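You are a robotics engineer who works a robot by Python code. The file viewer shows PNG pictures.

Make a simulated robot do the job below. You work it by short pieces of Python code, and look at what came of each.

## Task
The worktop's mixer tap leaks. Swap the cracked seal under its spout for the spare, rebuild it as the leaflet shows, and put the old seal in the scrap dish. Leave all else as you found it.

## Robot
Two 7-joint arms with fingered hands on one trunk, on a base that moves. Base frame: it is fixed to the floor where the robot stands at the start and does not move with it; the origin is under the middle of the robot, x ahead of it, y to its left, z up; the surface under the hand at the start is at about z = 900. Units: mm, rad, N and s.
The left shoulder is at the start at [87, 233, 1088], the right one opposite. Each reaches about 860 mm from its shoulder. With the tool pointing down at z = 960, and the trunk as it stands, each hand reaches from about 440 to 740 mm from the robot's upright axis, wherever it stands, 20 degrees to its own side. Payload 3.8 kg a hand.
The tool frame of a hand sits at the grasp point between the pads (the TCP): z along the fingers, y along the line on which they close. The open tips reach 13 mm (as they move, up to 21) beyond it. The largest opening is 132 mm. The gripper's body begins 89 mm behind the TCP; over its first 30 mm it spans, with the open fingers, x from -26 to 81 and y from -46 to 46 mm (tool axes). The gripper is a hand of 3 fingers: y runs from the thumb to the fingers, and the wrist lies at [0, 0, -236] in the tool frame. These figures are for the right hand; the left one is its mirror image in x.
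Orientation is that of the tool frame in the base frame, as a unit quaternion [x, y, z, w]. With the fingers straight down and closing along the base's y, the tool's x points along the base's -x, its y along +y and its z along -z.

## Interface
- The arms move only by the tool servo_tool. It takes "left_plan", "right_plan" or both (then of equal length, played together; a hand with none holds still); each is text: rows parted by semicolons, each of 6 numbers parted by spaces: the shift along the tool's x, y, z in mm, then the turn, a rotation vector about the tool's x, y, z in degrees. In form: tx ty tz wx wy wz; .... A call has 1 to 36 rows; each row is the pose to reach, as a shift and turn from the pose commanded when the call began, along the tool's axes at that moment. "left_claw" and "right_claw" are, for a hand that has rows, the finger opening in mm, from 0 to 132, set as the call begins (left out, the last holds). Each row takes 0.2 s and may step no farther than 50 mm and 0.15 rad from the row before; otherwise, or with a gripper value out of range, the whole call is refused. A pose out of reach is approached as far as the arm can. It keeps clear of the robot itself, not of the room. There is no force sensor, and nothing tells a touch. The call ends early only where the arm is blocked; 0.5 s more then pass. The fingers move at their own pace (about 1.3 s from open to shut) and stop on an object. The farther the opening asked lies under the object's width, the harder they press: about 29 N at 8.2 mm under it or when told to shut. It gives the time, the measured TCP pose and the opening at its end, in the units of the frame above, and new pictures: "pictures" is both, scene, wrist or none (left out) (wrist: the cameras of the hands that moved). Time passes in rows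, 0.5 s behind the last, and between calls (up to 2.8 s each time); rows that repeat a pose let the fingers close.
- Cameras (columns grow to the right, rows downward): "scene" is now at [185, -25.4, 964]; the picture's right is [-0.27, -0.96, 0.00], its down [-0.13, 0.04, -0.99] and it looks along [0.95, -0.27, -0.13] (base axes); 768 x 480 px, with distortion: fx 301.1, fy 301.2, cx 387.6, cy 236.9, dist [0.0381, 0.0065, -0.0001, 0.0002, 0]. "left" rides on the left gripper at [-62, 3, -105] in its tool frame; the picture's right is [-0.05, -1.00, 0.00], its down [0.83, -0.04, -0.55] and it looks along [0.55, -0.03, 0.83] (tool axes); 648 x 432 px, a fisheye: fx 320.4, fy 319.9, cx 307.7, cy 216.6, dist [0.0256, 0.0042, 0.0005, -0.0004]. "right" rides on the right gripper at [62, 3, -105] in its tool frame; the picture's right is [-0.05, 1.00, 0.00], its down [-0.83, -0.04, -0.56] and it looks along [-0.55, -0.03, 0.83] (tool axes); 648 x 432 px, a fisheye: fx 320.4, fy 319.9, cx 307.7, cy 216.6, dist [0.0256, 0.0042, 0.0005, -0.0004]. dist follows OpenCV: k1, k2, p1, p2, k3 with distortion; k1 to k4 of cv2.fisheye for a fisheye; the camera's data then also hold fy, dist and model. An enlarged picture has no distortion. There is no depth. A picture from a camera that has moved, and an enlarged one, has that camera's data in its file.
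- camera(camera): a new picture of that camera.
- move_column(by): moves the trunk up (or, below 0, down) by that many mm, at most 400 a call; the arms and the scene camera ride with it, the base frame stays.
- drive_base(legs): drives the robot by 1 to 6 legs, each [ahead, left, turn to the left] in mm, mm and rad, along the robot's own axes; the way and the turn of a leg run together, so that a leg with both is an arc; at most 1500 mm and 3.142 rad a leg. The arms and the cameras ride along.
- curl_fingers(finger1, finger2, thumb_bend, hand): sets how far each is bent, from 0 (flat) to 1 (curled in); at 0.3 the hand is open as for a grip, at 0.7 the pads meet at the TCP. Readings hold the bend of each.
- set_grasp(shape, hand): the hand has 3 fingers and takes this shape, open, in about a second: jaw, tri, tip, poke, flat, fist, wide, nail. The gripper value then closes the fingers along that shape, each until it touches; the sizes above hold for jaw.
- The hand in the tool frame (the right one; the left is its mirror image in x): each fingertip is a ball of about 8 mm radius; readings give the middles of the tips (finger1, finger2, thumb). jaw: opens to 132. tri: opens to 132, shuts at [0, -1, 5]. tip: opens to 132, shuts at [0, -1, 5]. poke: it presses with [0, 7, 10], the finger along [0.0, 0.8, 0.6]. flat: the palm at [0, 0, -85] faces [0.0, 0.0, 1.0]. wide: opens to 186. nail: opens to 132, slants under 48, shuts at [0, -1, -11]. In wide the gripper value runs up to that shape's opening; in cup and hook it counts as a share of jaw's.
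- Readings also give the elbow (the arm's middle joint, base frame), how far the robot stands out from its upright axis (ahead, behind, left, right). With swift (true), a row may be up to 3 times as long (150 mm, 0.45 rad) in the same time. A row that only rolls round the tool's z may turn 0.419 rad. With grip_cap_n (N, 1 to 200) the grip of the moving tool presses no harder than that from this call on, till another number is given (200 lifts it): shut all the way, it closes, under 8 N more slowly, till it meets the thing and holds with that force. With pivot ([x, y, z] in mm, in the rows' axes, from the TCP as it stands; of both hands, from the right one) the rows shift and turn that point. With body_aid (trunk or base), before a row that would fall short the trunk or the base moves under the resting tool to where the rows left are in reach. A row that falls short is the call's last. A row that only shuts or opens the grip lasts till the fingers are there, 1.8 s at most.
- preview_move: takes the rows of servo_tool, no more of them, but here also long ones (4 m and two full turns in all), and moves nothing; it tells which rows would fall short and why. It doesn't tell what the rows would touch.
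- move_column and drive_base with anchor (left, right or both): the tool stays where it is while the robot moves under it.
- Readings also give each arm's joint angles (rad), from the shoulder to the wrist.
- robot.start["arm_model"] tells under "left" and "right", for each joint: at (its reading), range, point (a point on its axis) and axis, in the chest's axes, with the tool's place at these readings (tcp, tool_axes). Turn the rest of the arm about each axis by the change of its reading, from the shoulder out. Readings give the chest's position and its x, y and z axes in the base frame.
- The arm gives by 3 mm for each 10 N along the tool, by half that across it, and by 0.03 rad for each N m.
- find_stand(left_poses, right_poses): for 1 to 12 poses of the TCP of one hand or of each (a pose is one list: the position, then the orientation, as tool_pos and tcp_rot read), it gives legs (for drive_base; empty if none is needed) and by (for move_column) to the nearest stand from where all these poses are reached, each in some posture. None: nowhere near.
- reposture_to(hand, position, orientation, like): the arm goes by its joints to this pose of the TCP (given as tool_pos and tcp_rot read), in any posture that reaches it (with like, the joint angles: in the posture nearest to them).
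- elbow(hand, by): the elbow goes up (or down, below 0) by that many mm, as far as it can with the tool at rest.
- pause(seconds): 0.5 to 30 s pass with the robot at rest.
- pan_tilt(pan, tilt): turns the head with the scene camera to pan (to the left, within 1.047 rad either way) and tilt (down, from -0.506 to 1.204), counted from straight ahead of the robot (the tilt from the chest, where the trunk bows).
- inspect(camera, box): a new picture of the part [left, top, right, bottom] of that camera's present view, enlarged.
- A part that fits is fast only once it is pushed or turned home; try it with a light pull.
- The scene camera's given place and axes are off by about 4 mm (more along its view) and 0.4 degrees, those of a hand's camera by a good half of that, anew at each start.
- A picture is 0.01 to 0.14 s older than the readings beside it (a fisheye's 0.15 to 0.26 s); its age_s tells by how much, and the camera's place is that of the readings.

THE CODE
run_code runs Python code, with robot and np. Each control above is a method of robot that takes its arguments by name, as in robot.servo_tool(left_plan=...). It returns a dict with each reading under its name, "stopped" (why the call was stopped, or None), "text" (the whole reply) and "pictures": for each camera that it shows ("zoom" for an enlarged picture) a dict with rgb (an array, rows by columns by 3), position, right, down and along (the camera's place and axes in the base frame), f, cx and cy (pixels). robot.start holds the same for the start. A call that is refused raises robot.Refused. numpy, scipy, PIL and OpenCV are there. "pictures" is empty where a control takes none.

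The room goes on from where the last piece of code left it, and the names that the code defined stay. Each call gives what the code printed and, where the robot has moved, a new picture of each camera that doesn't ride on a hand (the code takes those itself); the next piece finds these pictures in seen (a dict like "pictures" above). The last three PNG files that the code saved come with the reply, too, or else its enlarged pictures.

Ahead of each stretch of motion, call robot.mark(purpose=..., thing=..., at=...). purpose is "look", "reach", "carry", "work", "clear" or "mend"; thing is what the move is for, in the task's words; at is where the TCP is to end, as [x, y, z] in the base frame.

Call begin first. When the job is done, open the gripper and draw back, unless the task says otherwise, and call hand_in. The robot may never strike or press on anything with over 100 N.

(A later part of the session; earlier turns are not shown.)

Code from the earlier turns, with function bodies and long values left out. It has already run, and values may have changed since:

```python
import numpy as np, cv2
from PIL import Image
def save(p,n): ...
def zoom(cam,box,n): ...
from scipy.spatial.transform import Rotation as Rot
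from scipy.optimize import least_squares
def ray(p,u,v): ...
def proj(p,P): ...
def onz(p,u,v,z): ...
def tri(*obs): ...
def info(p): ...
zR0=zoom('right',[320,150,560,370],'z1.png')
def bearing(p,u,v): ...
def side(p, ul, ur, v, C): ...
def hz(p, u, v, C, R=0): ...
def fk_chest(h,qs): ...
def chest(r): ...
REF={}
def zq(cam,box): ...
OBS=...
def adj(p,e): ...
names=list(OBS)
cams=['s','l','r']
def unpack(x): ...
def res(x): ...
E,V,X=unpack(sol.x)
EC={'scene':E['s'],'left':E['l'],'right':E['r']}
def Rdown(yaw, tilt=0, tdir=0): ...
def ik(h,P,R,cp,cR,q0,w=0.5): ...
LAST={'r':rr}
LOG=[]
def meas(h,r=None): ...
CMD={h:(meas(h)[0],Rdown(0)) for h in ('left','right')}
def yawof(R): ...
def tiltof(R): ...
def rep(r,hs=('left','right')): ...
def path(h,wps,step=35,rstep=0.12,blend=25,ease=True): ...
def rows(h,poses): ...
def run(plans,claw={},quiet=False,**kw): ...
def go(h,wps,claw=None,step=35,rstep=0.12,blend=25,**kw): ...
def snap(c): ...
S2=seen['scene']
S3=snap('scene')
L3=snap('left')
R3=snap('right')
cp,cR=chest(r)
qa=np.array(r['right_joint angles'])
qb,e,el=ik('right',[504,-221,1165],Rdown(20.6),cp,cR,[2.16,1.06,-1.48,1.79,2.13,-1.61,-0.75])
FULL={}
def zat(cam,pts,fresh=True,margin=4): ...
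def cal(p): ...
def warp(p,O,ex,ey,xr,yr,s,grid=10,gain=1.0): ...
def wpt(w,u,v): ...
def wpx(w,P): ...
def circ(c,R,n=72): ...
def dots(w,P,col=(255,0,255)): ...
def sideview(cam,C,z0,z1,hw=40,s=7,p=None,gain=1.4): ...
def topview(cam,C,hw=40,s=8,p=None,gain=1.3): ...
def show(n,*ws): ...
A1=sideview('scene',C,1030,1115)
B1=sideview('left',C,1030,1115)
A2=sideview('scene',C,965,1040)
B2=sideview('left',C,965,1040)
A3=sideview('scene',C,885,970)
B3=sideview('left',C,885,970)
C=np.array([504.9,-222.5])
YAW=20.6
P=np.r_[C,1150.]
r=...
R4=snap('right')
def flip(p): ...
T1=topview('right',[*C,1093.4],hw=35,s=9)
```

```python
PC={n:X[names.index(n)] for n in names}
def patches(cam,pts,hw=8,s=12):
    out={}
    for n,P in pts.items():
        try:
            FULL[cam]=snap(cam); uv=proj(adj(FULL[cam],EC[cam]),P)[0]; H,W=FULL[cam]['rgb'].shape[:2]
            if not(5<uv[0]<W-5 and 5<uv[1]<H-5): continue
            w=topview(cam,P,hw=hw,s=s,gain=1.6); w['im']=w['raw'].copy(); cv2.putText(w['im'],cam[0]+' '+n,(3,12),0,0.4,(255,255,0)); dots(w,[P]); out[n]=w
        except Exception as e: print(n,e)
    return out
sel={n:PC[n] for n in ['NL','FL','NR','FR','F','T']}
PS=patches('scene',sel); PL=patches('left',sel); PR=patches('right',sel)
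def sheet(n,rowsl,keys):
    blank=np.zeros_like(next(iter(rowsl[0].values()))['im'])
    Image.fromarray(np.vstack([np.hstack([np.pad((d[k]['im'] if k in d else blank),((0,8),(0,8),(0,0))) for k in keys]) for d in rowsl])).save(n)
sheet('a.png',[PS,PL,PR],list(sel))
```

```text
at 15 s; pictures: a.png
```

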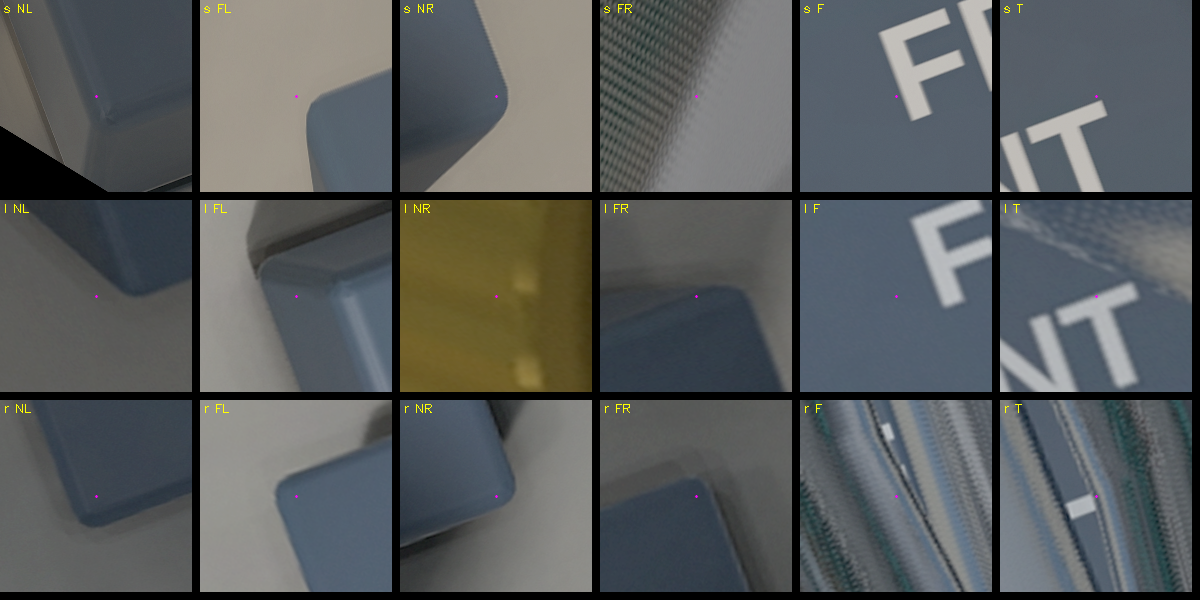

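```python
def ob(c,i,w,u,v):
    a=proj(w['p'],wpt(w,u,v))[0]; return (c,i,w['src'],a[0],a[1])
for n,(u,v) in dict(NL=(105,120),FL=(114,104),NR=(103,103),F=(112,120),T=(103,101)).items(): OBS[n].append(ob('s',2,PS[n],u,v))
for n,(u,v) in dict(NL=(134,90),FL=(138,88),FR=(138,90),F=(145,107),T=(133,83)).items(): OBS[n].append(ob('l',2,PL[n],u,v))
for n,(u,v) in dict(NL=(92,120),FL=(83,85),NR=(108,95),FR=(98,81)).items(): OBS[n].append(ob('r',2,PR[n],u,v))
OBS['NR']=[o for o in OBS['NR'] if o[2] is not zR0]
OBS['cap']=[ob('r',2,T1,296,308),ob('l',3,B1,274,150),ob('s',3,A1,288.5,153)]
OBS['foot']=[ob('s',3,A3,289,400),ob('l',3,B3,268,400)]
SIL=[(ob('s',3,A1,99,540),ob('s',3,A1,478.5,540)),(ob('l',3,B1,86,540),ob('l',3,B1,459,540))]
names=list(OBS); X0=np.array([tri(*[(o[2],o[3],o[4]) for o in OBS[n]])[0] for n in names])
views=sorted({(o[0],o[1]) for n in OBS for o in OBS[n]}); nv=len(views)
def unpack(x):
    E={c:x[6*i:6*i+6] for i,c in enumerate(cams)}; V={v:x[18+6*i:24+6*i] for i,v in enumerate(views)}; return E,V,x[18+6*nv:].reshape(-1,3)
def res(x,sv=0.3):
    E,V,X=unpack(x); o=[]
    for n,P in zip(names,X):
        for c,i,p,u,v in OBS[n]:
            d=(proj(adj(p,E[c]+V[(c,i)]),P)[0]-[u,v])/max(1.5,p['f']*0.0012)
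            if n=='foot': d[1]*=0.05
            o+=list(d)
    for c in cams:
        s=(2.5,2.5,5,.005,.005,.005) if c=='s' else (1.5,1.5,2.5,.003,.003,.003); o+=list(E[c]/s)
    for v in views: o+=list(V[v]/(sv,sv,sv,.001,.001,.001))
    I={n:X[i] for i,n in enumerate(names)}
    for grp in (['NL','FL','NR','FR','F','T'],['a1','a2','b1','b2'],['matFL','matNR','rmNL','rmFL','rmNR']):
        z=np.array([I[n][2] for n in grp]); o+=list((z-z.mean())/0.4)
    o+=list((I['cap']-I['foot'])[:2]/0.3); o+=list((I['cap']-(I['NL']+I['FL']+I['NR']+I['FR'])/4)[:2]/0.5)
    D=[]
    for a,b in SIL:
        p=adj(a[2],E[a[0]]+V[(a[0],a[1])]); D.append(2*np.linalg.norm(I['cap'][:2]-p['position'][:2])*np.sin(abs(bearing(p,a[3],a[4])-bearing(p,b[3],b[4]))/2))
    o.append((D[0]-D[1])/0.25); res.D=D
    return np.array(o)
sol=least_squares(res,np.r_[np.zeros(18+6*nv),X0.ravel()],loss='soft_l1',x_scale='jac')
E,V,X=unpack(sol.x); print(E); res(sol.x); print(res.D,sol.cost)
for v in V: print(v,V[v])
for n,P in zip(names,X): print(n,P.round(1),[ (proj(adj(p,E[c]+V[(c,i)]),P)[0]-[u,v]).round(0).tolist() for c,i,p,u,v in OBS[n]])
```

```text
{'s': array([ 0.0646,  0.3947,  9.0534, -0.0073,  0.004 ,  0.0018]), 'l': array([ 0.8869,  1.7683, -0.6959, -0.0033, -0.0082, -0.0001]), 'r': array([-1.7833,  0.4142, -3.1588, -0.0006, -0.0002,  0.0067])}
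[np.float64(53.93859457779352), np.float64(53.83475123665325)] 64.591778983117
('l', 0) [ 0.1409 -0.01   -0.1334  0.0003  0.0008  0.0001]
('l', 1) [-0.0824  0.1866  0.3139 -0.0028 -0.001   0.0002]
('l', 2) [-0.071  -0.1276 -0.067   0.0006 -0.0003 -0.0001]
('l', 3) [ 0.0523  0.0148 -0.0396 -0.0001  0.0001 -0.0002]
('r', 0) [-0.0005  1.3804  0.0647 -0.0008 -0.0001  0.0007]
('r', 1) [ 0.0633 -0.2649 -0.7064  0.0031  0.0012 -0.0002]
('r', 2) [-0.115  -0.0814  0.2343 -0.0004 -0.001  -0.0001]
('s', 0) [ 0.1746  0.3844  0.0945 -0.0006  0.0006 -0.0016]
('s', 1) [ 0.1111 -0.0635 -0.073   0.0002  0.0001  0.0008]
('s', 2) [-0.1965 -0.131   0.0032  0.     -0.0003  0.0003]
('s', 3) [-0.0941 -0.0494 -0.0066  0.0001 -0.0002 -0.    ]
NL [ 407.2 -174.3  917.1] [[1.0, 0.0], [-1.0, 2.0], [0.0, 1.0], [-0.0, -4.0], [-1.0, 2.0], [-2.0, -5.0], [-4.0, 1.0], [-0.0, 5.0]]
FL [ 545.9 -122.8  917.2] [[-1.0, -1.0], [1.0, 1.0], [1.0, -1.0], [1.0, -0.0], [-4.0, 2.0], [0.0, -0.0], [-3.0, -2.0]]
NR [ 461.8 -322.   917.3] [[-1.0, -0.0], [1.0, -1.0], [1.0, 2.0], [5.0, 1.0], [0.0, 1.0]]
FR [ 600.8 -270.6  917.4] [[-0.0, 2.0], [1.0, 2.0], [0.0, 1.0], [0.0, -1.0], [-0.0, -1.0]]
F [ 437.7 -227.4  917.9] [[-0.0, -1.0], [4.0, 1.0], [-1.0, 1.0], [-1.0, -1.0], [1.0, -1.0]]
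T [ 457.9 -260.6  918. ] [[1.0, -3.0], [-4.0, 0.0], [-1.0, 1.0], [-2.0, 1.0], [-0.0, -3.0], [2.0, 4.0], [-1.0, -0.0]]
a1 [462.3 112.6 915.9] [[1.0, 2.0], [0.0, -1.0], [0.0, -1.0], [4.0, 1.0], [2.0, -1.0]]
a2 [462.3  84.3 916.1] [[-1.0, 1.0], [0.0, -1.0], [0.0, -1.0], [0.0, -0.0], [-0.0, -1.0]]
b1 [552.1 112.3 915.9] [[-0.0, -0.0], [0.0, 0.0], [0.0, -0.0], [-0.0, -0.0], [2.0, 0.0]]
b2 [551.8  84.1 915.9] [[-1.0, -0.0], [1.0, 0.0], [2.0, -0.0], [0.0, -0.0], [0.0, 1.0]]
ring [580.4 189.9 920.4] [[1.0, 0.0], [-2.0, -1.0], [-2.0, 7.0], [-1.0, 1.0], [-0.0, 0.0]]
matFL [730.9 242.7 909.6] [[-2.0, -0.0], [-3.0, -1.0], [-1.0, -0.0]]
matNR [350.4 -65.6 909.1] [[2.0, -1.0], [1.0, 1.0], [1.0, 1.0], [0.0, -0.0], [-1.0, -0.0]]
rmNL [ 367.9 -371.7  909.5] [[-1.0, 1.0], [-0.0, 1.0], [-0.0, -0.0], [-0.0, -1.0]]
rmFL [ 742.5 -390.6  909.4] [[0.0, -0.0], [0.0, -0.0], [-0.0, 0.0]]
rmNR [ 352.1 -674.7  909.4] [[1.0, 1.0], [-1.0, -1.0]]
peg [670.8 -12.2 954.3] [[0.0, -0.0], [-0.0, 0.0]]
cap [ 504.3 -222.7 1096.1] [[0.0, -1.0], [1.0, 0.0], [-0.0, -0.0]]
foot [ 504.4 -222.7  914. ] [[-0.0, 5.0], [-1.0, 8.0]]
at 15 s; pictures: none, as the robot has not moved
```

```python
EC={'scene':E['s'],'left':E['l'],'right':E['r']}
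C=np.array([504.5,-222.5])
robot.mark(purpose='reach',thing='cap of the tap',at=[*C,1103])
r=go('right',[([*C,1103],Rdown(YAW))],claw=50,step=14)
A=sideview('scene',C,1060,1125,hw=50,s=7); B=sideview('left',C,1060,1125,hw=50,s=7)
def tipsw(h):
    p,R=meas(h); return [p+R@np.array(t) for t in LAST['r'][h+'_fingertips']]
def drawtips(w,h):
    for t in tipsw(h):
        d=t-w['p']['position']; d/=np.linalg.norm(d); a=np.cross(d,[0,0,1.]); a/=np.linalg.norm(a); b=np.cross(d,a)
        dots(w,[t+8*(a*np.cos(k)+b*np.sin(k)) for k in np.linspace(0,6.28,24)]+[t])
drawtips(A,'right'); drawtips(B,'right'); show('a.png',A); show('b.png',B)
T=topview('right',[*C,1096],hw=45,s=8); drawtips(T,'right'); show('c.png',T)
```

```text
t=16.6 stopped=None chest=[94.4, -100.9, 1184.1]
 right p=[504.0, -222.9, 1104.3] d=[-0.5, -0.4, 1.3] yaw=20.7 lean=[-0.0, 0.002] open=59.2 tips=[[11.9, 35.3, 6.4], [-11.7, 35.0, 6.1], [-0.5, -40.5, 3.9]] q=[2.0, 1.06, -1.45, 1.91, 2.0, -1.52, -0.69]
at 17 s; pictures: scene, a.png, b.png, c.png
```

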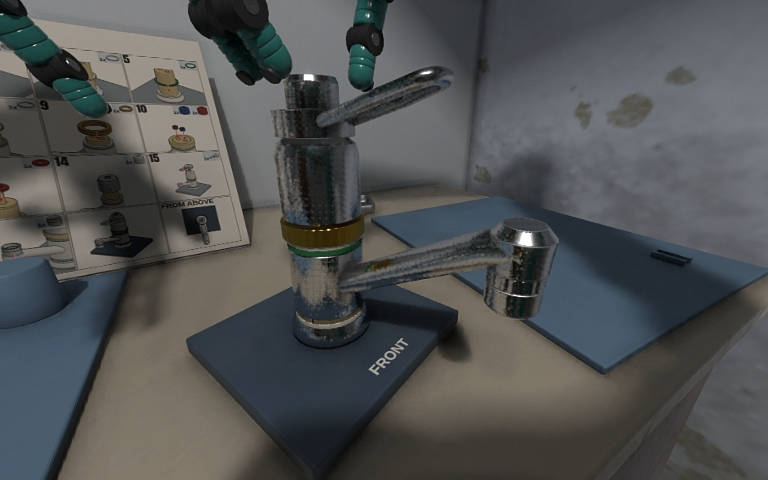

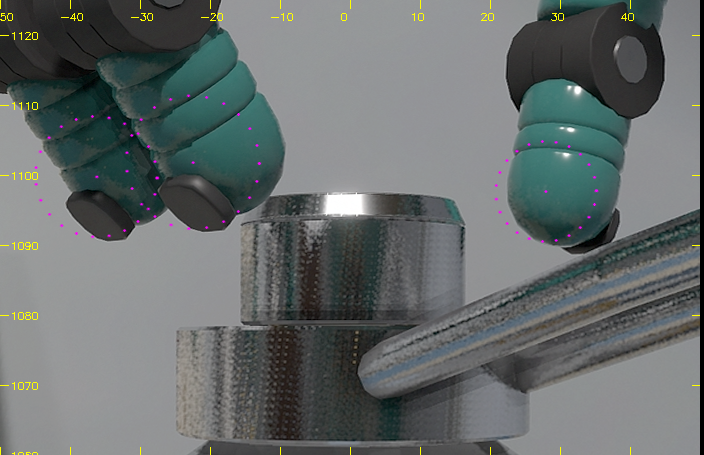

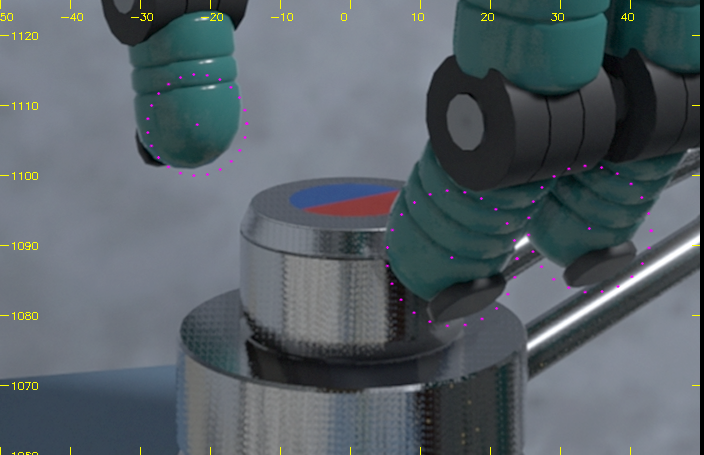

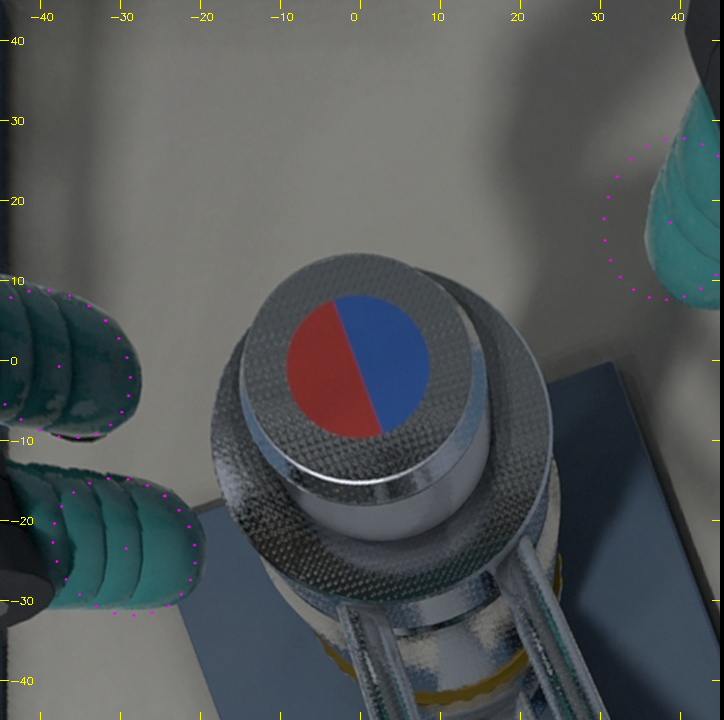

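```python
r=robot.camera(camera='right'); print(r.keys(), r['text'])
A=sideview('scene',C,1060,1125,hw=50,s=7); show('a.png',A)
T=topview('right',[*C,1096],hw=45,s=8); show('c.png',T)
print(robot.preview_move(right_plan='0 0 1 0 0 0')['text'])
for c,(p,R),i in LOG[-8:]:
    B=np.stack([i['right'],i['down'],i['along']],1); print(c,i['position'],R.T@(i['position']-p),Rot.from_matrix(R.T@B).as_rotvec())
```

```text
dict_keys(['stopped', 'text', 'taken', 'pictures']) taken
every row is in reach
right fingertips at the last pose, as now bent (base frame): [[481.0, -195.0, 1096.0], [504.0, -186.0, 1096.0], [518.0, -259.0, 1097.0]]
right [ 445.4 -242.  1256.6] [  61.316     3.6527 -106.7151] [-0.4546 -0.4774  1.5724]
right [ 445.4 -242.  1256.6] [  61.316     3.6527 -106.7151] [-0.4546 -0.4774  1.5724]
right [ 445.4 -242.  1256.6] [  61.316     3.6527 -106.7151] [-0.4546 -0.4774  1.5724]
right [ 445.4 -242.  1256.6] [  61.316     3.6527 -106.7151] [-0.4546 -0.4774  1.5724]
right [ 445.4 -242.  1256.6] [  61.316     3.6527 -106.7151] [-0.4546 -0.4774  1.5724]
left [ 575.7   15.1 1158.6] [ -60.908     3.849  -103.2023] [-0.4504  0.4791 -1.5698]
right [ 444.5 -241.6 1206.9] [  62.23      3.7762 -102.6152] [-0.4541 -0.4776  1.5736]
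right [ 444.5 -241.6 1206.9] [  62.23      3.7762 -102.6152] [-0.4541 -0.4776  1.5736]
at 17 s; pictures: scene, a.png, c.png
```

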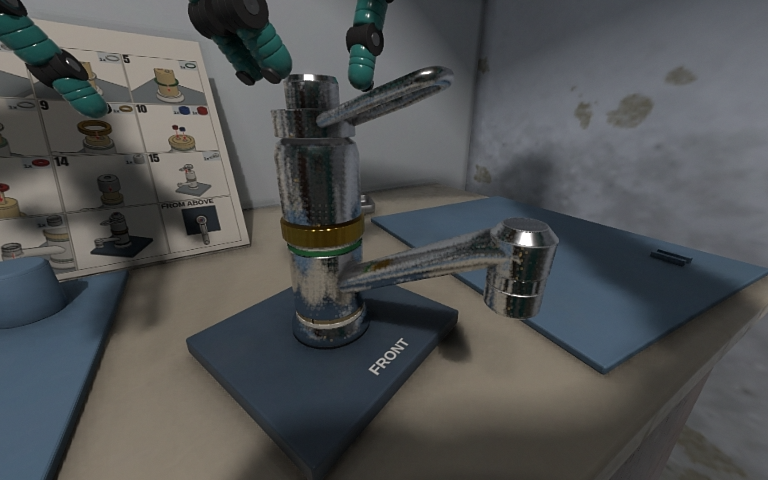

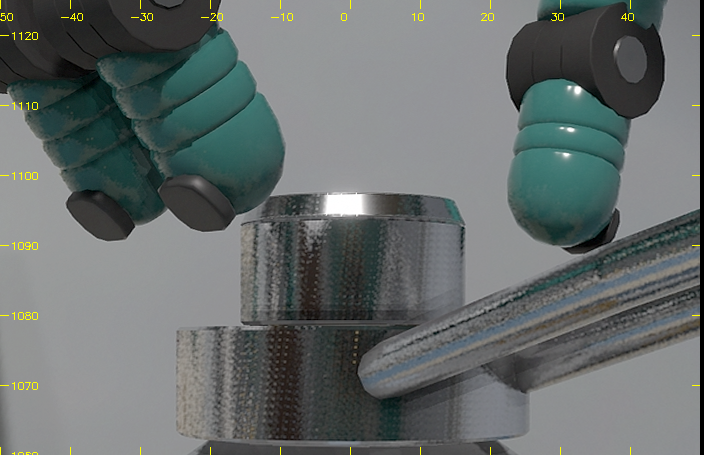

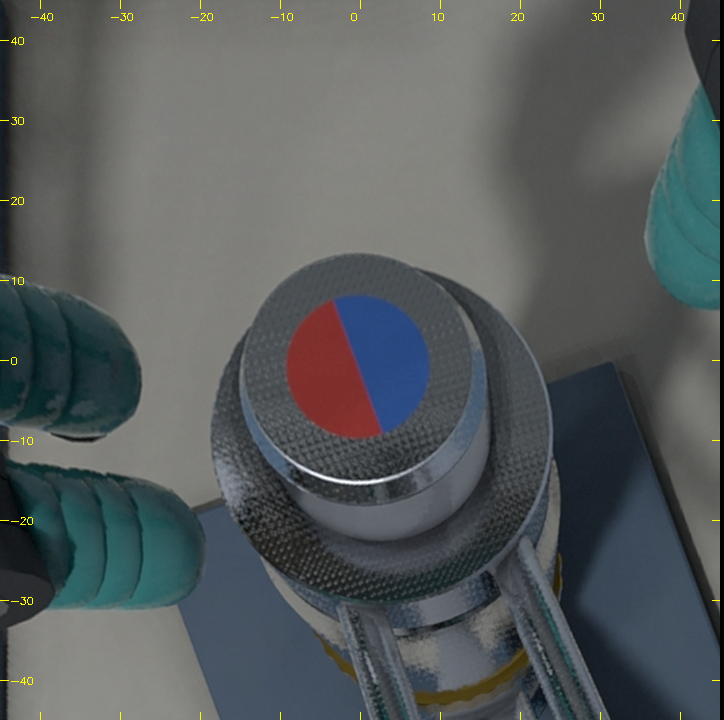

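```python
def shift(w0,w1,box=None):
    a=cv2.cvtColor(w0['raw'],cv2.COLOR_RGB2GRAY).astype(np.float32); b=cv2.cvtColor(w1['raw'],cv2.COLOR_RGB2GRAY).astype(np.float32)
    M=np.eye(2,3,dtype=np.float32)
    cc,M=cv2.findTransformECC(a,b,M,cv2.MOTION_TRANSLATION,(3,100,1e-5),None,5)
    return round(M[0,2]/w0['s'],2),round(-M[1,2]/w0['s'],2),round(cc,3)
for cam,k in (('scene','A2'),('scene','A3'),('left','B2'),('left','B3')):
    z0,z1=(970,1035) if k[1]=='2' else (892,965)
    w0=sideview(cam,C,z0,z1,hw=36,p=REF[k]); w1=sideview(cam,C,z0,z1,hw=36)
    print(cam,shift(w0,w1),w1['src']['position']-w0['src']['position'],w1['src']['along']-w0['src']['along'])
w0=topview('right',[*C,1096],hw=12,p=T1['src']); w1=topview('right',[*C,1096],hw=12,p=T['src']); print(shift(w0,w1)); show('a.png',w0,w1)
```

```text
scene (np.float32(-0.03), np.float32(0.12), 0.948) [ 0.   0.  -0.9] [ 0.     -0.0001 -0.0001]
scene (np.float32(-0.02), np.float32(0.1), 0.984) [ 0.   0.  -0.9] [ 0.     -0.0001 -0.0001]
left (np.float32(0.01), np.float32(-0.07), 0.992) [0.  0.  0.1] [0.0001 0.     0.    ]
left (np.float32(0.03), np.float32(-0.15), 0.995) [0.  0.  0.1] [0.0001 0.     0.    ]
Traceback (most recent call last):
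  File "code27", line 11, in <module>
    w0=topview('right',[*C,1096],hw=12,p=T1['src']); w1=topview('right',[*C,1096],hw=12,p=T['src']); print(shift(w0,w1)); show('a.png',w0,w1)
                                                                                                           ~~~~~^^^^^^^
  File "code27", line 5, in shift
    cc,M=cv2.findTransformECC(a,b,M,cv2.MOTION_TRANSLATION,(3,100,1e-5),None,5)
         ~~~~~~~~~~~~~~~~~~~~^^^^^^^^^^^^^^^^^^^^^^^^^^^^^^^^^^^^^^^^^^^^^^^^^^
cv2.error: OpenCV(4.12.0) /io/opencv/modules/video/src/ecc.cpp:589: error: (-7:Iterations do not converge) The algorithm stopped before its convergence. The correlation is going to be minimized. Images may be uncorrelated or non-overlapped in function 'findTransformECC'
at 17 s; pictures: 173_zoom.png, 175_zoom.png, 177_zoom.png
```

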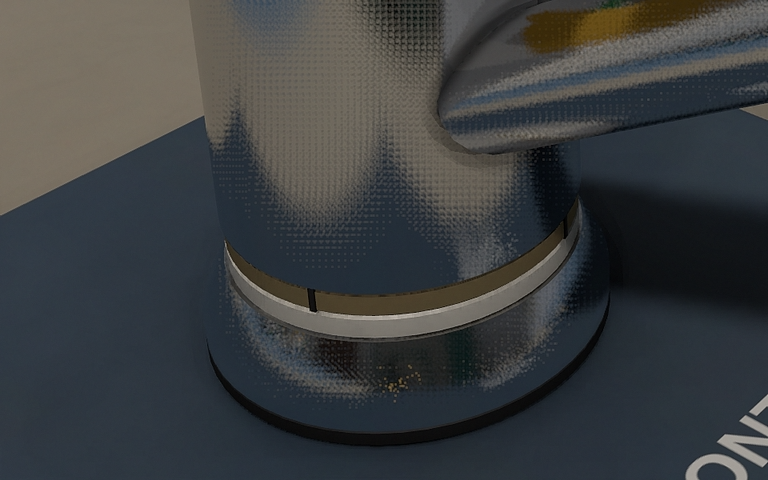

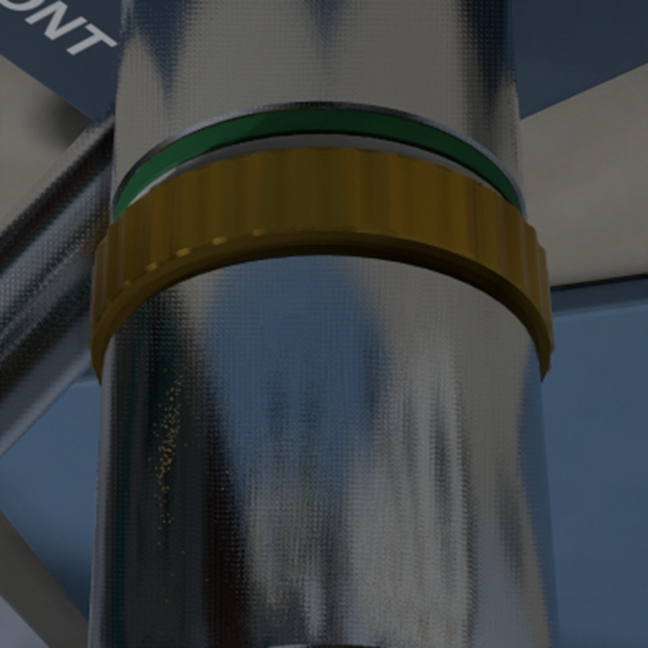

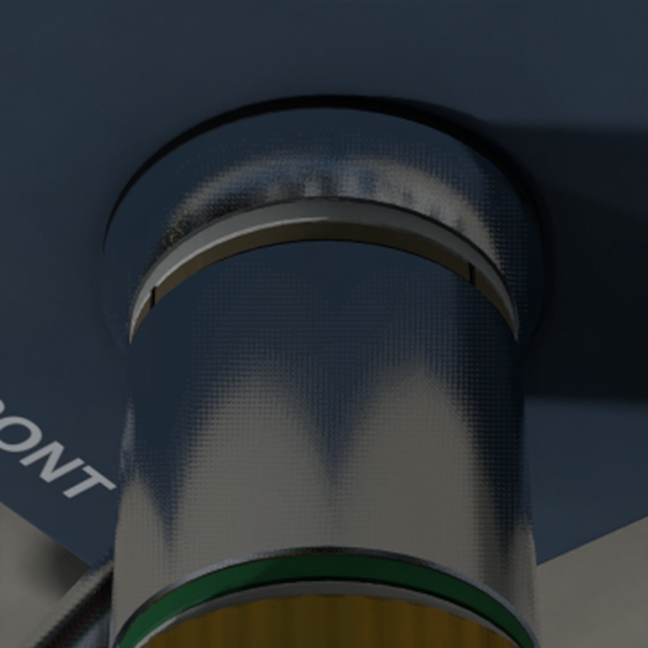

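```python
def camtool(h):
    seenk={}; 
    for c,(p,R),i in LOG:
        if c==h: seenk[tuple(p)]=(R.T@(i['position']-p),R.T@np.stack([i['right'],i['down'],i['along']],1))
    T=np.array([v[0] for v in seenk.values()]); Rm=Rot.from_matrix(np.array([v[1] for v in seenk.values()])).mean().as_matrix()
    return T.mean(0),Rm,len(T)
CT={'right':(np.array([61.8,3.3,-104.7]),camtool('right')[1]),'left':(np.array([-61.7,3.3,-104.7]),camtool('left')[1])}
def tcp(h,p=None,pr=True):
    p=p or snap(h); B=np.stack([p['right'],p['down'],p['along']],1); R=Rot.from_matrix(B@CT[h][1].T).as_matrix(); P=p['position']-R@CT[h][0]
    if pr: print('  true',h,P.round(2).tolist(),'d',(P-CMD[h][0]).round(2).tolist(),'yaw %.2f'%yawof(R),'lean',tiltof(R).round(4).tolist())
    return P,R
def hold(h,claw,n=1,**kw): return run({h:[CMD[h]]*n},{h:claw},**kw)
tcp('right')
robot.mark(purpose='reach',thing='cap of the tap',at=[*C,1095])
go('right',[([*C,1095],Rdown(YAW))],step=8); tcp('right')
robot.mark(purpose='work',thing='cap of the tap',at=[*C,1095])
hold('right',18); tcp('right')
A=sideview('scene',C,1060,1125,hw=50,s=7); drawtips(A,'right'); show('a.png',A)
T=topview('right',[*C,1096],hw=45,s=8); drawtips(T,'right'); show('c.png',T)
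```

```text
true right [503.53, -222.7, 1102.25] d [-0.97, -0.2, -0.75] yaw 20.64 lean [0.0003, 0.0019]
t=17.4 stopped=None chest=[94.5, -100.9, 1184.0]
 right p=[504.3, -222.6, 1096.9] d=[-0.2, -0.1, 1.9] yaw=20.6 lean=[-0.0, 0.002] open=48.0 tips=[[11.5, 32.5, 5.2], [-12.4, 31.9, 5.4], [-0.7, -32.7, 3.5]] q=[1.99, 1.06, -1.45, 1.92, 1.99, -1.51, -0.68]
  true right [504.06, -223.46, 1095.35] d [-0.44, -0.96, 0.35] yaw 20.64 lean [0.0006, 0.0004]
t=18.6 stopped=None chest=[94.2, -100.8, 1184.1]
 right p=[503.8, -222.6, 1097.0] d=[-0.7, -0.1, 2.0] yaw=20.6 lean=[0.0, 0.0] open=27.6 tips=[[11.7, 19.6, 4.4], [-11.9, 21.0, 5.1], [-0.3, -18.8, 2.1]] q=[1.99, 1.06, -1.45, 1.92, 1.99, -1.51, -0.68]
  true right [503.6, -223.41, 1095.44] d [-0.9, -0.91, 0.44] yaw 20.60 lean [0.0009, -0.0007]
at 19 s; pictures: scene, a.png, c.png
```

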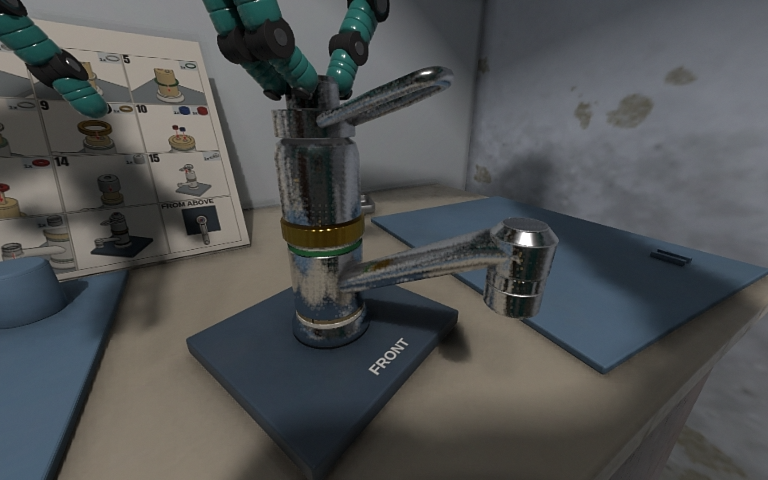

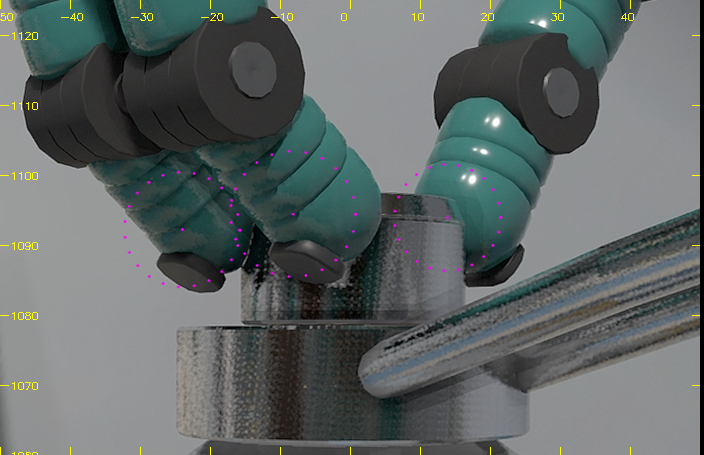

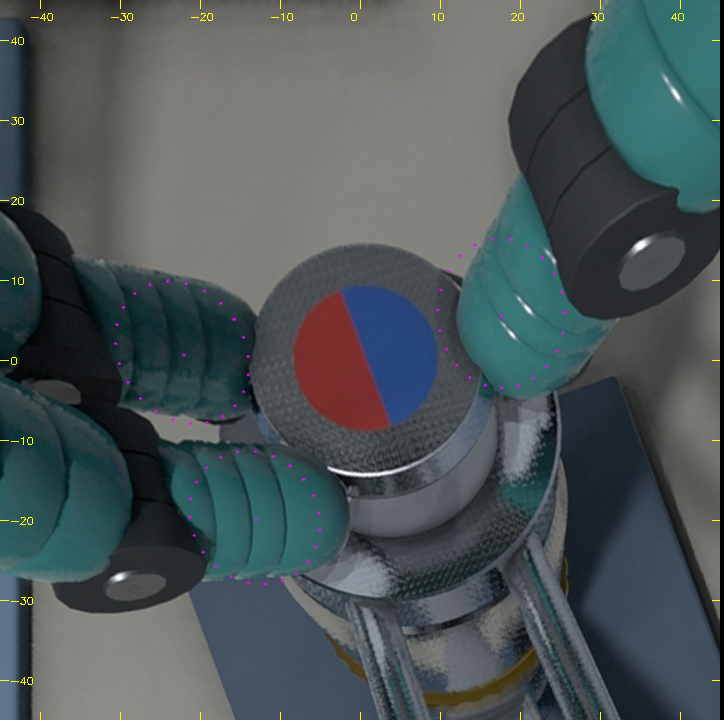

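```python
robot.mark(purpose='work',thing='cap of the tap',at=[*C,1103])
go('right',[([*C,1103],Rdown(YAW))],step=3,ease if False else 25) if False else None
```

```text
Traceback (most recent call last):
  File "code29", line 3
    go('right',[([*C,1103],Rdown(YAW))],step=3,ease if False else 25) if False else None
                                                                    ^
SyntaxError: positional argument follows keyword argument
at 19 s; pictures: none, as the robot has not moved
```

```python
robot.mark(purpose='work',thing='cap of the tap',at=[*C,1103])
go('right',[([*C,1103],Rdown(YAW))],step=3); tcp('right')
def tipsw(h):
    p,R=tcp(h,pr=False); return [p+R@np.array(t) for t in LAST['r'][h+'_fingertips']]
A=sideview('scene',C,1060,1125,hw=50,s=7); drawtips(A,'right'); show('a.png',A)
B=sideview('left',C,1060,1125,hw=50,s=7); drawtips(B,'right'); show('b.png',B)
```

```text
t=19.9 stopped=None chest=[94.1, -100.6, 1184.0]
 right p=[503.3, -224.2, 1104.6] d=[-1.2, -1.7, 1.6] yaw=20.7 lean=[0.002, 0.002] open=20.5 tips=[[12.0, 15.0, 4.5], [-12.4, 16.9, 4.2], [1.0, -13.4, 1.3]] q=[2.0, 1.06, -1.44, 1.9, 2.0, -1.53, -0.69]
  true right [505.58, -222.15, 1103.93] d [1.08, 0.35, 0.93] yaw 20.73 lean [0.0001, 0.0015]
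at 20 s; pictures: scene, a.png, b.png
```

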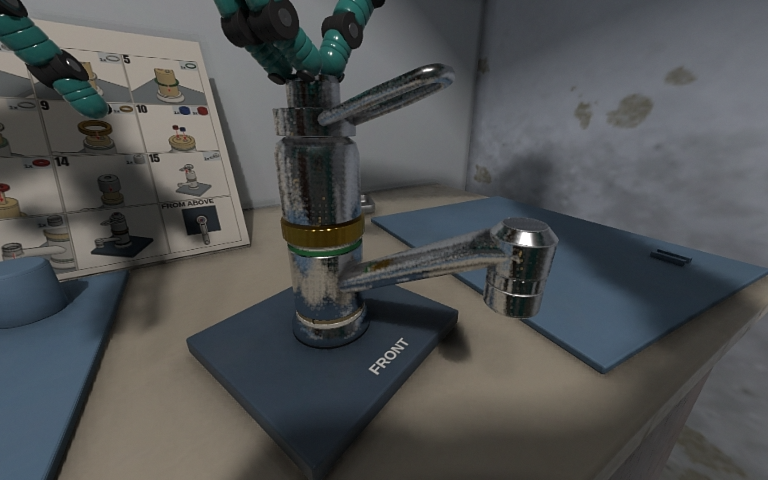

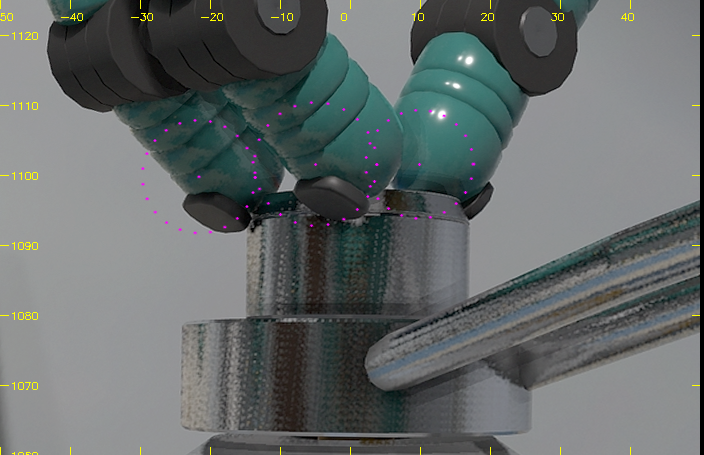

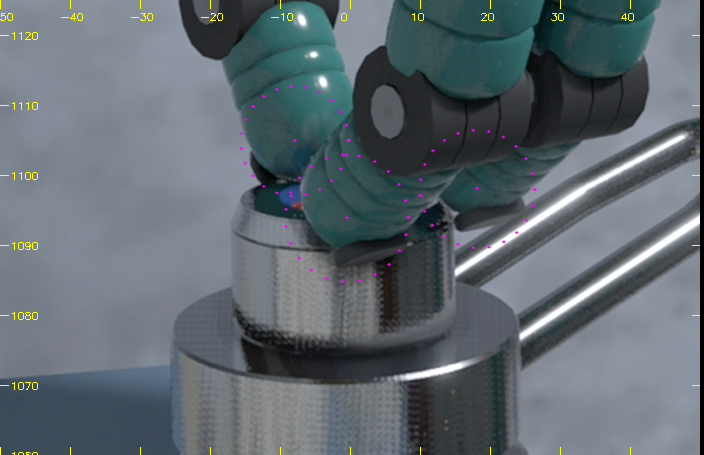

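```python
robot.mark(purpose='mend',thing='cap of the tap',at=[*C,1091])
p=lambda z,yaw=YAW:(np.r_[C,z],Rdown(yaw))
at=p
run({'right':[at(1103),at(1103),at(1098),at(1093),at(1091)]},{'right':48}); tcp('right')
def tapshift():
    for cam,k in (('scene','A3'),('left','B3')):
        w0=sideview(cam,C,886,930,hw=38,p=REF[k]); w1=sideview(cam,C,886,930,hw=38)
        try: print('  tap shift',cam,[float(x) for x in shift(w0,w1)])
        except Exception as e: print('  tap shift',cam,'?')
tapshift()
A=sideview('scene',C,1060,1125,hw=50,s=7); drawtips(A,'right'); show('a.png',A)
B=sideview('left',C,1060,1125,hw=50,s=7); drawtips(B,'right'); show('b.png',B)
T=topview('right',[*C,1096],hw=45,s=8); drawtips(T,'right'); show('c.png',T)
```

```text
t=21.8 stopped=None chest=[94.4, -100.8, 1184.0]
 right p=[504.3, -221.9, 1091.8] d=[-0.2, 0.6, 0.8] yaw=20.6 lean=[0.002, 0.002] open=48.4 tips=[[12.1, 32.1, 4.7], [-12.5, 31.5, 5.2], [-0.1, -33.9, 4.2]] q=[1.98, 1.06, -1.45, 1.92, 1.98, -1.51, -0.68]
  true right [504.71, -222.24, 1091.53] d [0.21, 0.26, 0.53] yaw 20.72 lean [0.0003, 0.0007]
  tap shift scene [0.05000000074505806, 0.029999999329447746, 0.984]
  tap shift left [0.18000000715255737, 0.05999999865889549, 0.993]
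at 22 s; pictures: scene, a.png, b.png, c.png
```

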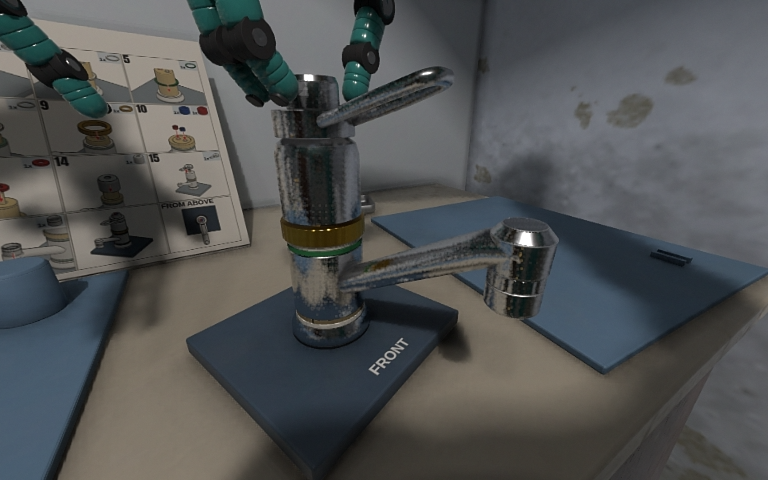

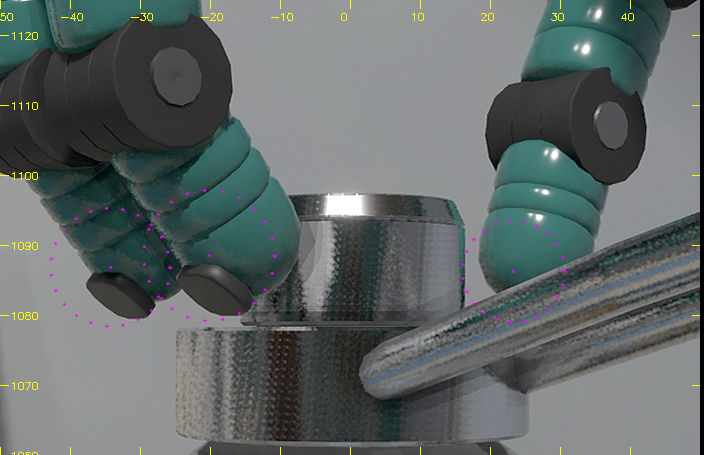

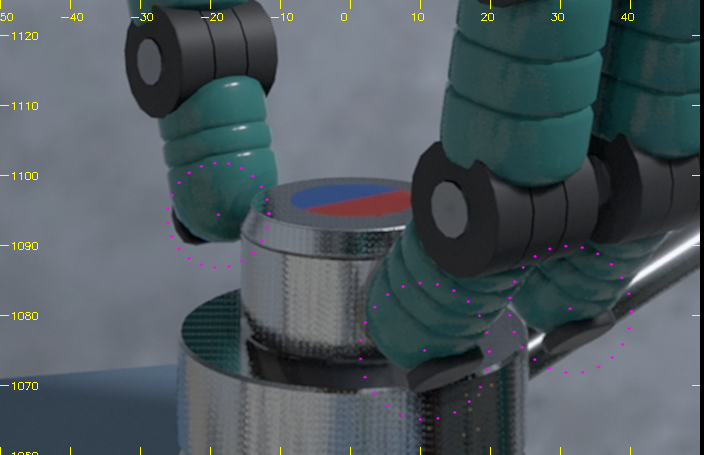

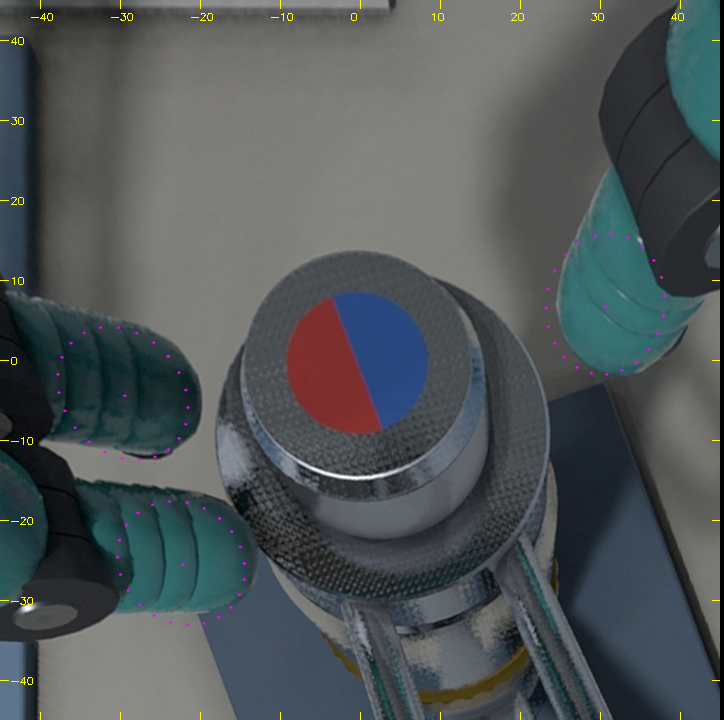

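```python
robot.mark(purpose='work',thing='cap of the tap',at=[*C,1097])
hold('right',16); tcp('right')
A0=sideview('scene',C,1050,1115,hw=45,s=7); drawtips(A0,'right')
go('right',[at(1096)],step=2.5); tcp('right')
A=sideview('scene',C,1050,1115,hw=45,s=7); drawtips(A,'right'); show('a.png',A0,A)
B=sideview('left',C,1050,1115,hw=45,s=7); show('b.png',B)
tapshift()
```

```text
t=23.1 stopped=None chest=[94.5, -100.9, 1184.0]
 right p=[504.9, -223.7, 1091.4] d=[0.4, -1.2, 0.4] yaw=20.7 lean=[-0.0, 0.002] open=25.6 tips=[[12.0, 18.7, 4.8], [-12.3, 21.5, 5.0], [0.2, -19.0, 3.4]] q=[1.98, 1.06, -1.45, 1.92, 1.98, -1.51, -0.68]
  true right [504.53, -222.28, 1091.0] d [0.03, 0.22, -0.0] yaw 20.73 lean [-0.0004, 0.0012]
t=24.3 stopped=None chest=[94.0, -100.8, 1184.3]
 right p=[504.1, -221.5, 1096.6] d=[-0.4, 1.0, 0.6] yaw=20.7 lean=[-0.0, 0.002] open=24.6 tips=[[12.0, 18.7, 4.8], [-12.3, 21.5, 5.0], [0.2, -19.0, 3.4]] q=[2.0, 1.06, -1.47, 1.91, 2.0, -1.5, -0.69]
  true right [504.56, -221.89, 1095.9] d [0.06, 0.61, -0.1] yaw 20.63 lean [0.0016, 0.0002]
  tap shift scene [0.10000000149011612, -0.05000000074505806, 0.984]
  tap shift left [0.3400000035762787, -0.5799999833106995, 0.994]
at 24 s; pictures: scene, a.png, b.png
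```

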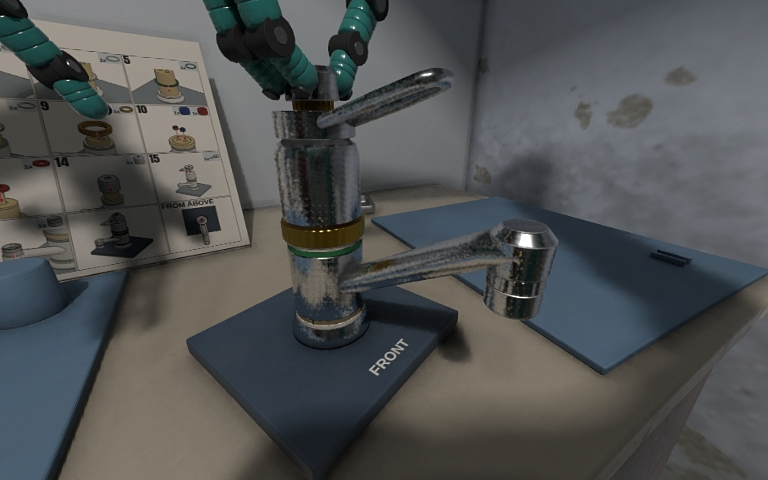

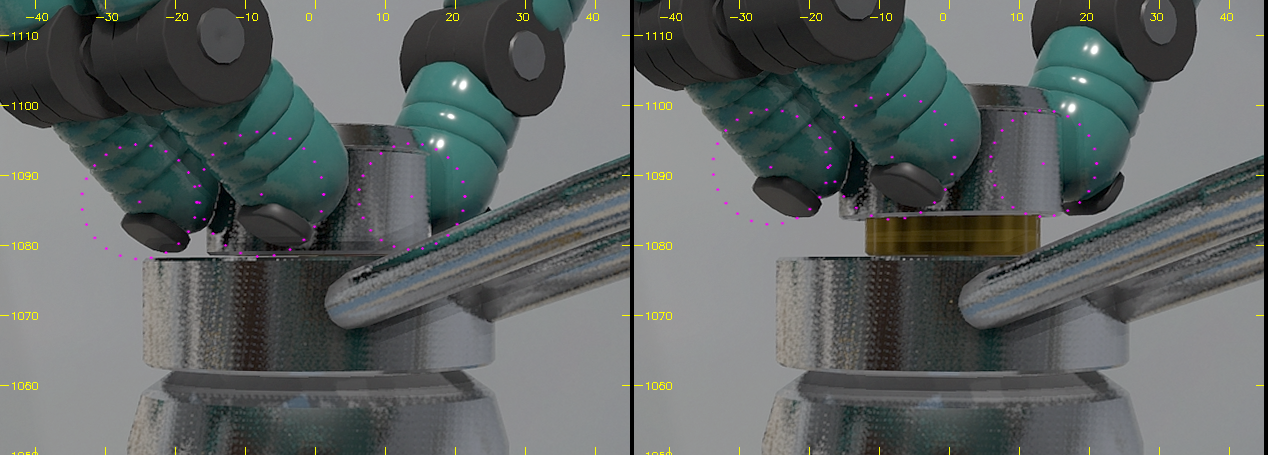

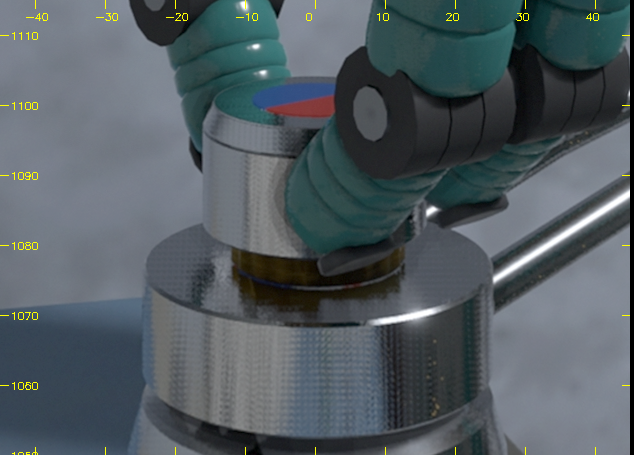

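```python
REF['cap_lift']=[A['src'],B['src'],topview('right',[*C,1101],hw=45)['src']]
SPOT=dict(cap=(415,-430),nut=(415,-520),lever=(650,-580),dome=(495,-545),sleeve=(572,-515),cart=(640,-435),ring=(495,-430))
MAT=909.4
def W(xy,z,yaw=YAW): return (np.r_[np.array(xy,float)[:2],z],Rdown(yaw))
s=SPOT['cap']
robot.mark(purpose='carry',thing='cap of the tap',at=[*s,921])
ps=[at(1101),at(1110)]
CM=CMD['right']; CMD['right']=at(1110); ps+=path('right',[at(1135),W((480,-350),1120),W(s,985),W(s,925)],step=42,blend=30); CMD['right']=CM
run({'right':ps}); tcp('right')
A=sideview('scene',s,895,950,hw=45,s=7); drawtips(A,'right'); dots(A,circ([*s,MAT],15.6)); show('a.png',A)
N1=sideview('scene',C,1055,1110,hw=35,s=8); N2=sideview('left',C,1055,1110,hw=35,s=8); show('b.png',N1,N2)
T=topview('right',[*s,930],hw=45,s=7); show('c.png',T)
```

```text
t=27.3 stopped=None chest=[92.3, -100.0, 1184.3]
 right p=[414.2, -432.5, 925.2] d=[-0.8, -2.5, 0.2] yaw=20.7 lean=[-0.0, 0.002] open=24.9 tips=[[11.5, 17.7, 4.3], [-12.3, 21.5, 5.0], [0.2, -19.0, 3.4]] q=[1.55, 1.7, -1.66, 2.34, 1.57, -1.18, -0.98]
  true right [414.47, -431.84, 922.92] d [-0.53, -1.84, -2.08] yaw 20.67 lean [0.0008, -0.0016]
at 27 s; pictures: scene, a.png, b.png, c.png
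```

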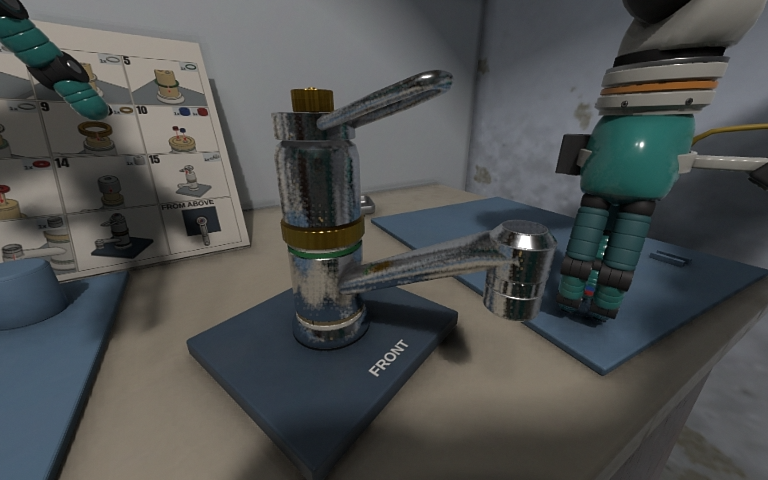

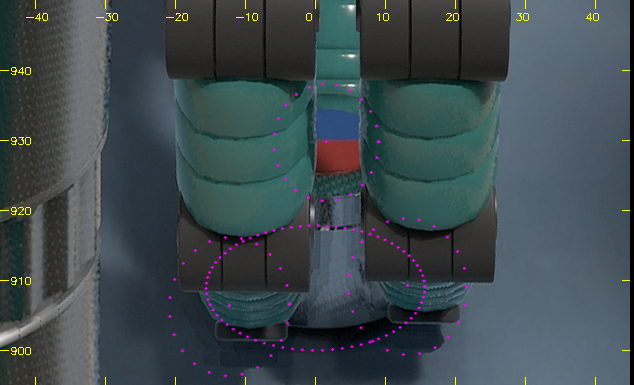

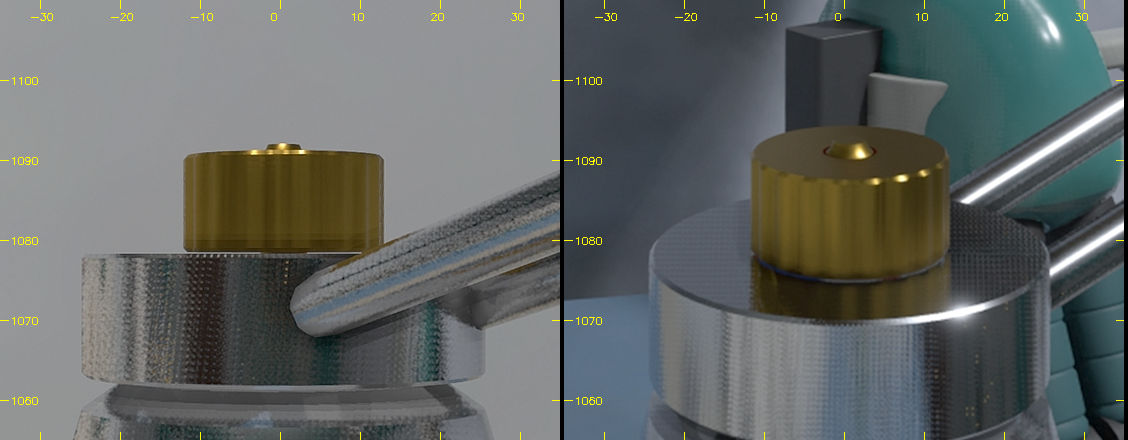

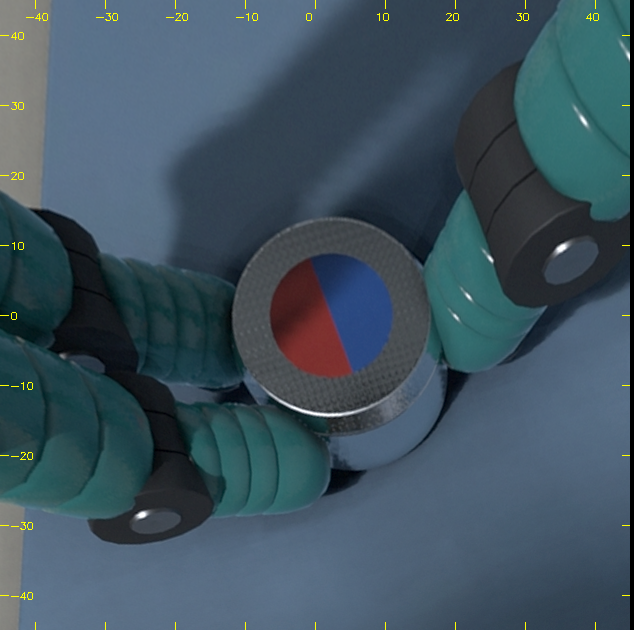

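```python
REF['nut']=[N1['src'],N2['src']]
go('right',[W(s,921)],step=4); PUT={'cap':tcp('right')}
robot.mark(purpose='clear',thing='cap of the tap',at=[*s,921])
hold('right',42); tcp('right')
T=topview('right',[*s,MAT+17.3],hw=30,s=8); REF['cap_mat']=T['src']
robot.mark(purpose='reach',thing='lever nut',at=[*C,1091])
go('right',[W(s,975),W((450,-400),1100,-50),W((504.5,-260),1135,-140),W(C,1120,-160),W(C,1100,-160)],step=42,rstep=0.145,blend=30); tcp('right')
A=sideview('scene',C,1060,1125,hw=50,s=6); drawtips(A,'right'); B=sideview('left',C,1060,1125,hw=50,s=6); drawtips(B,'right'); show('a.png',A,B)
T2=topview('right',[*C,1091],hw=40,s=8); drawtips(T2,'right'); dots(T2,circ([*C,1091],12.4)); show('c.png',T,T2)
```

```text
t=27.9 stopped=None chest=[92.3, -99.9, 1184.3]
 right p=[415.9, -431.1, 922.0] d=[0.9, -1.1, 1.0] yaw=20.7 lean=[0.002, 0.002] open=25.0 tips=[[11.5, 17.7, 4.3], [-12.3, 21.5, 5.0], [0.2, -19.0, 3.4]] q=[1.54, 1.69, -1.66, 2.34, 1.56, -1.17, -0.98]
  true right [415.77, -430.57, 922.14] d [0.77, -0.57, 1.14] yaw 20.70 lean [0.0018, 0.0017]
t=29.5 stopped=None chest=[92.7, -100.1, 1184.2]
 right p=[415.7, -430.3, 921.3] d=[0.7, -0.3, 0.3] yaw=20.6 lean=[-0.001, 0.004] open=35.8 tips=[[12.5, 22.0, 2.8], [-12.0, 23.4, 3.5], [-0.5, -21.3, 2.2]] q=[1.54, 1.69, -1.66, 2.34, 1.56, -1.17, -0.98]
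  true right [414.29, -430.28, 921.09] d [-0.71, -0.28, 0.09] yaw 20.69 lean [0.0011, 0.0016]
t=35.3 stopped=None chest=[92.6, -100.0, 1184.1]
 right p=[503.9, -222.6, 1100.5] d=[-0.6, -0.1, 0.5] yaw=-160.0 lean=[0.001, 0.004] open=41.6 tips=[[11.0, 28.9, 4.9], [-11.9, 28.7, 5.6], [-0.2, -29.6, 3.5]] q=[2.17, 1.06, -1.68, 1.91, 2.09, -1.39, 2.39]
  true right [505.81, -221.32, 1098.86] d [1.31, 1.18, -1.14] yaw -159.83 lean [0.0024, 0.0056]
at 35 s; pictures: scene, a.png, c.png
```

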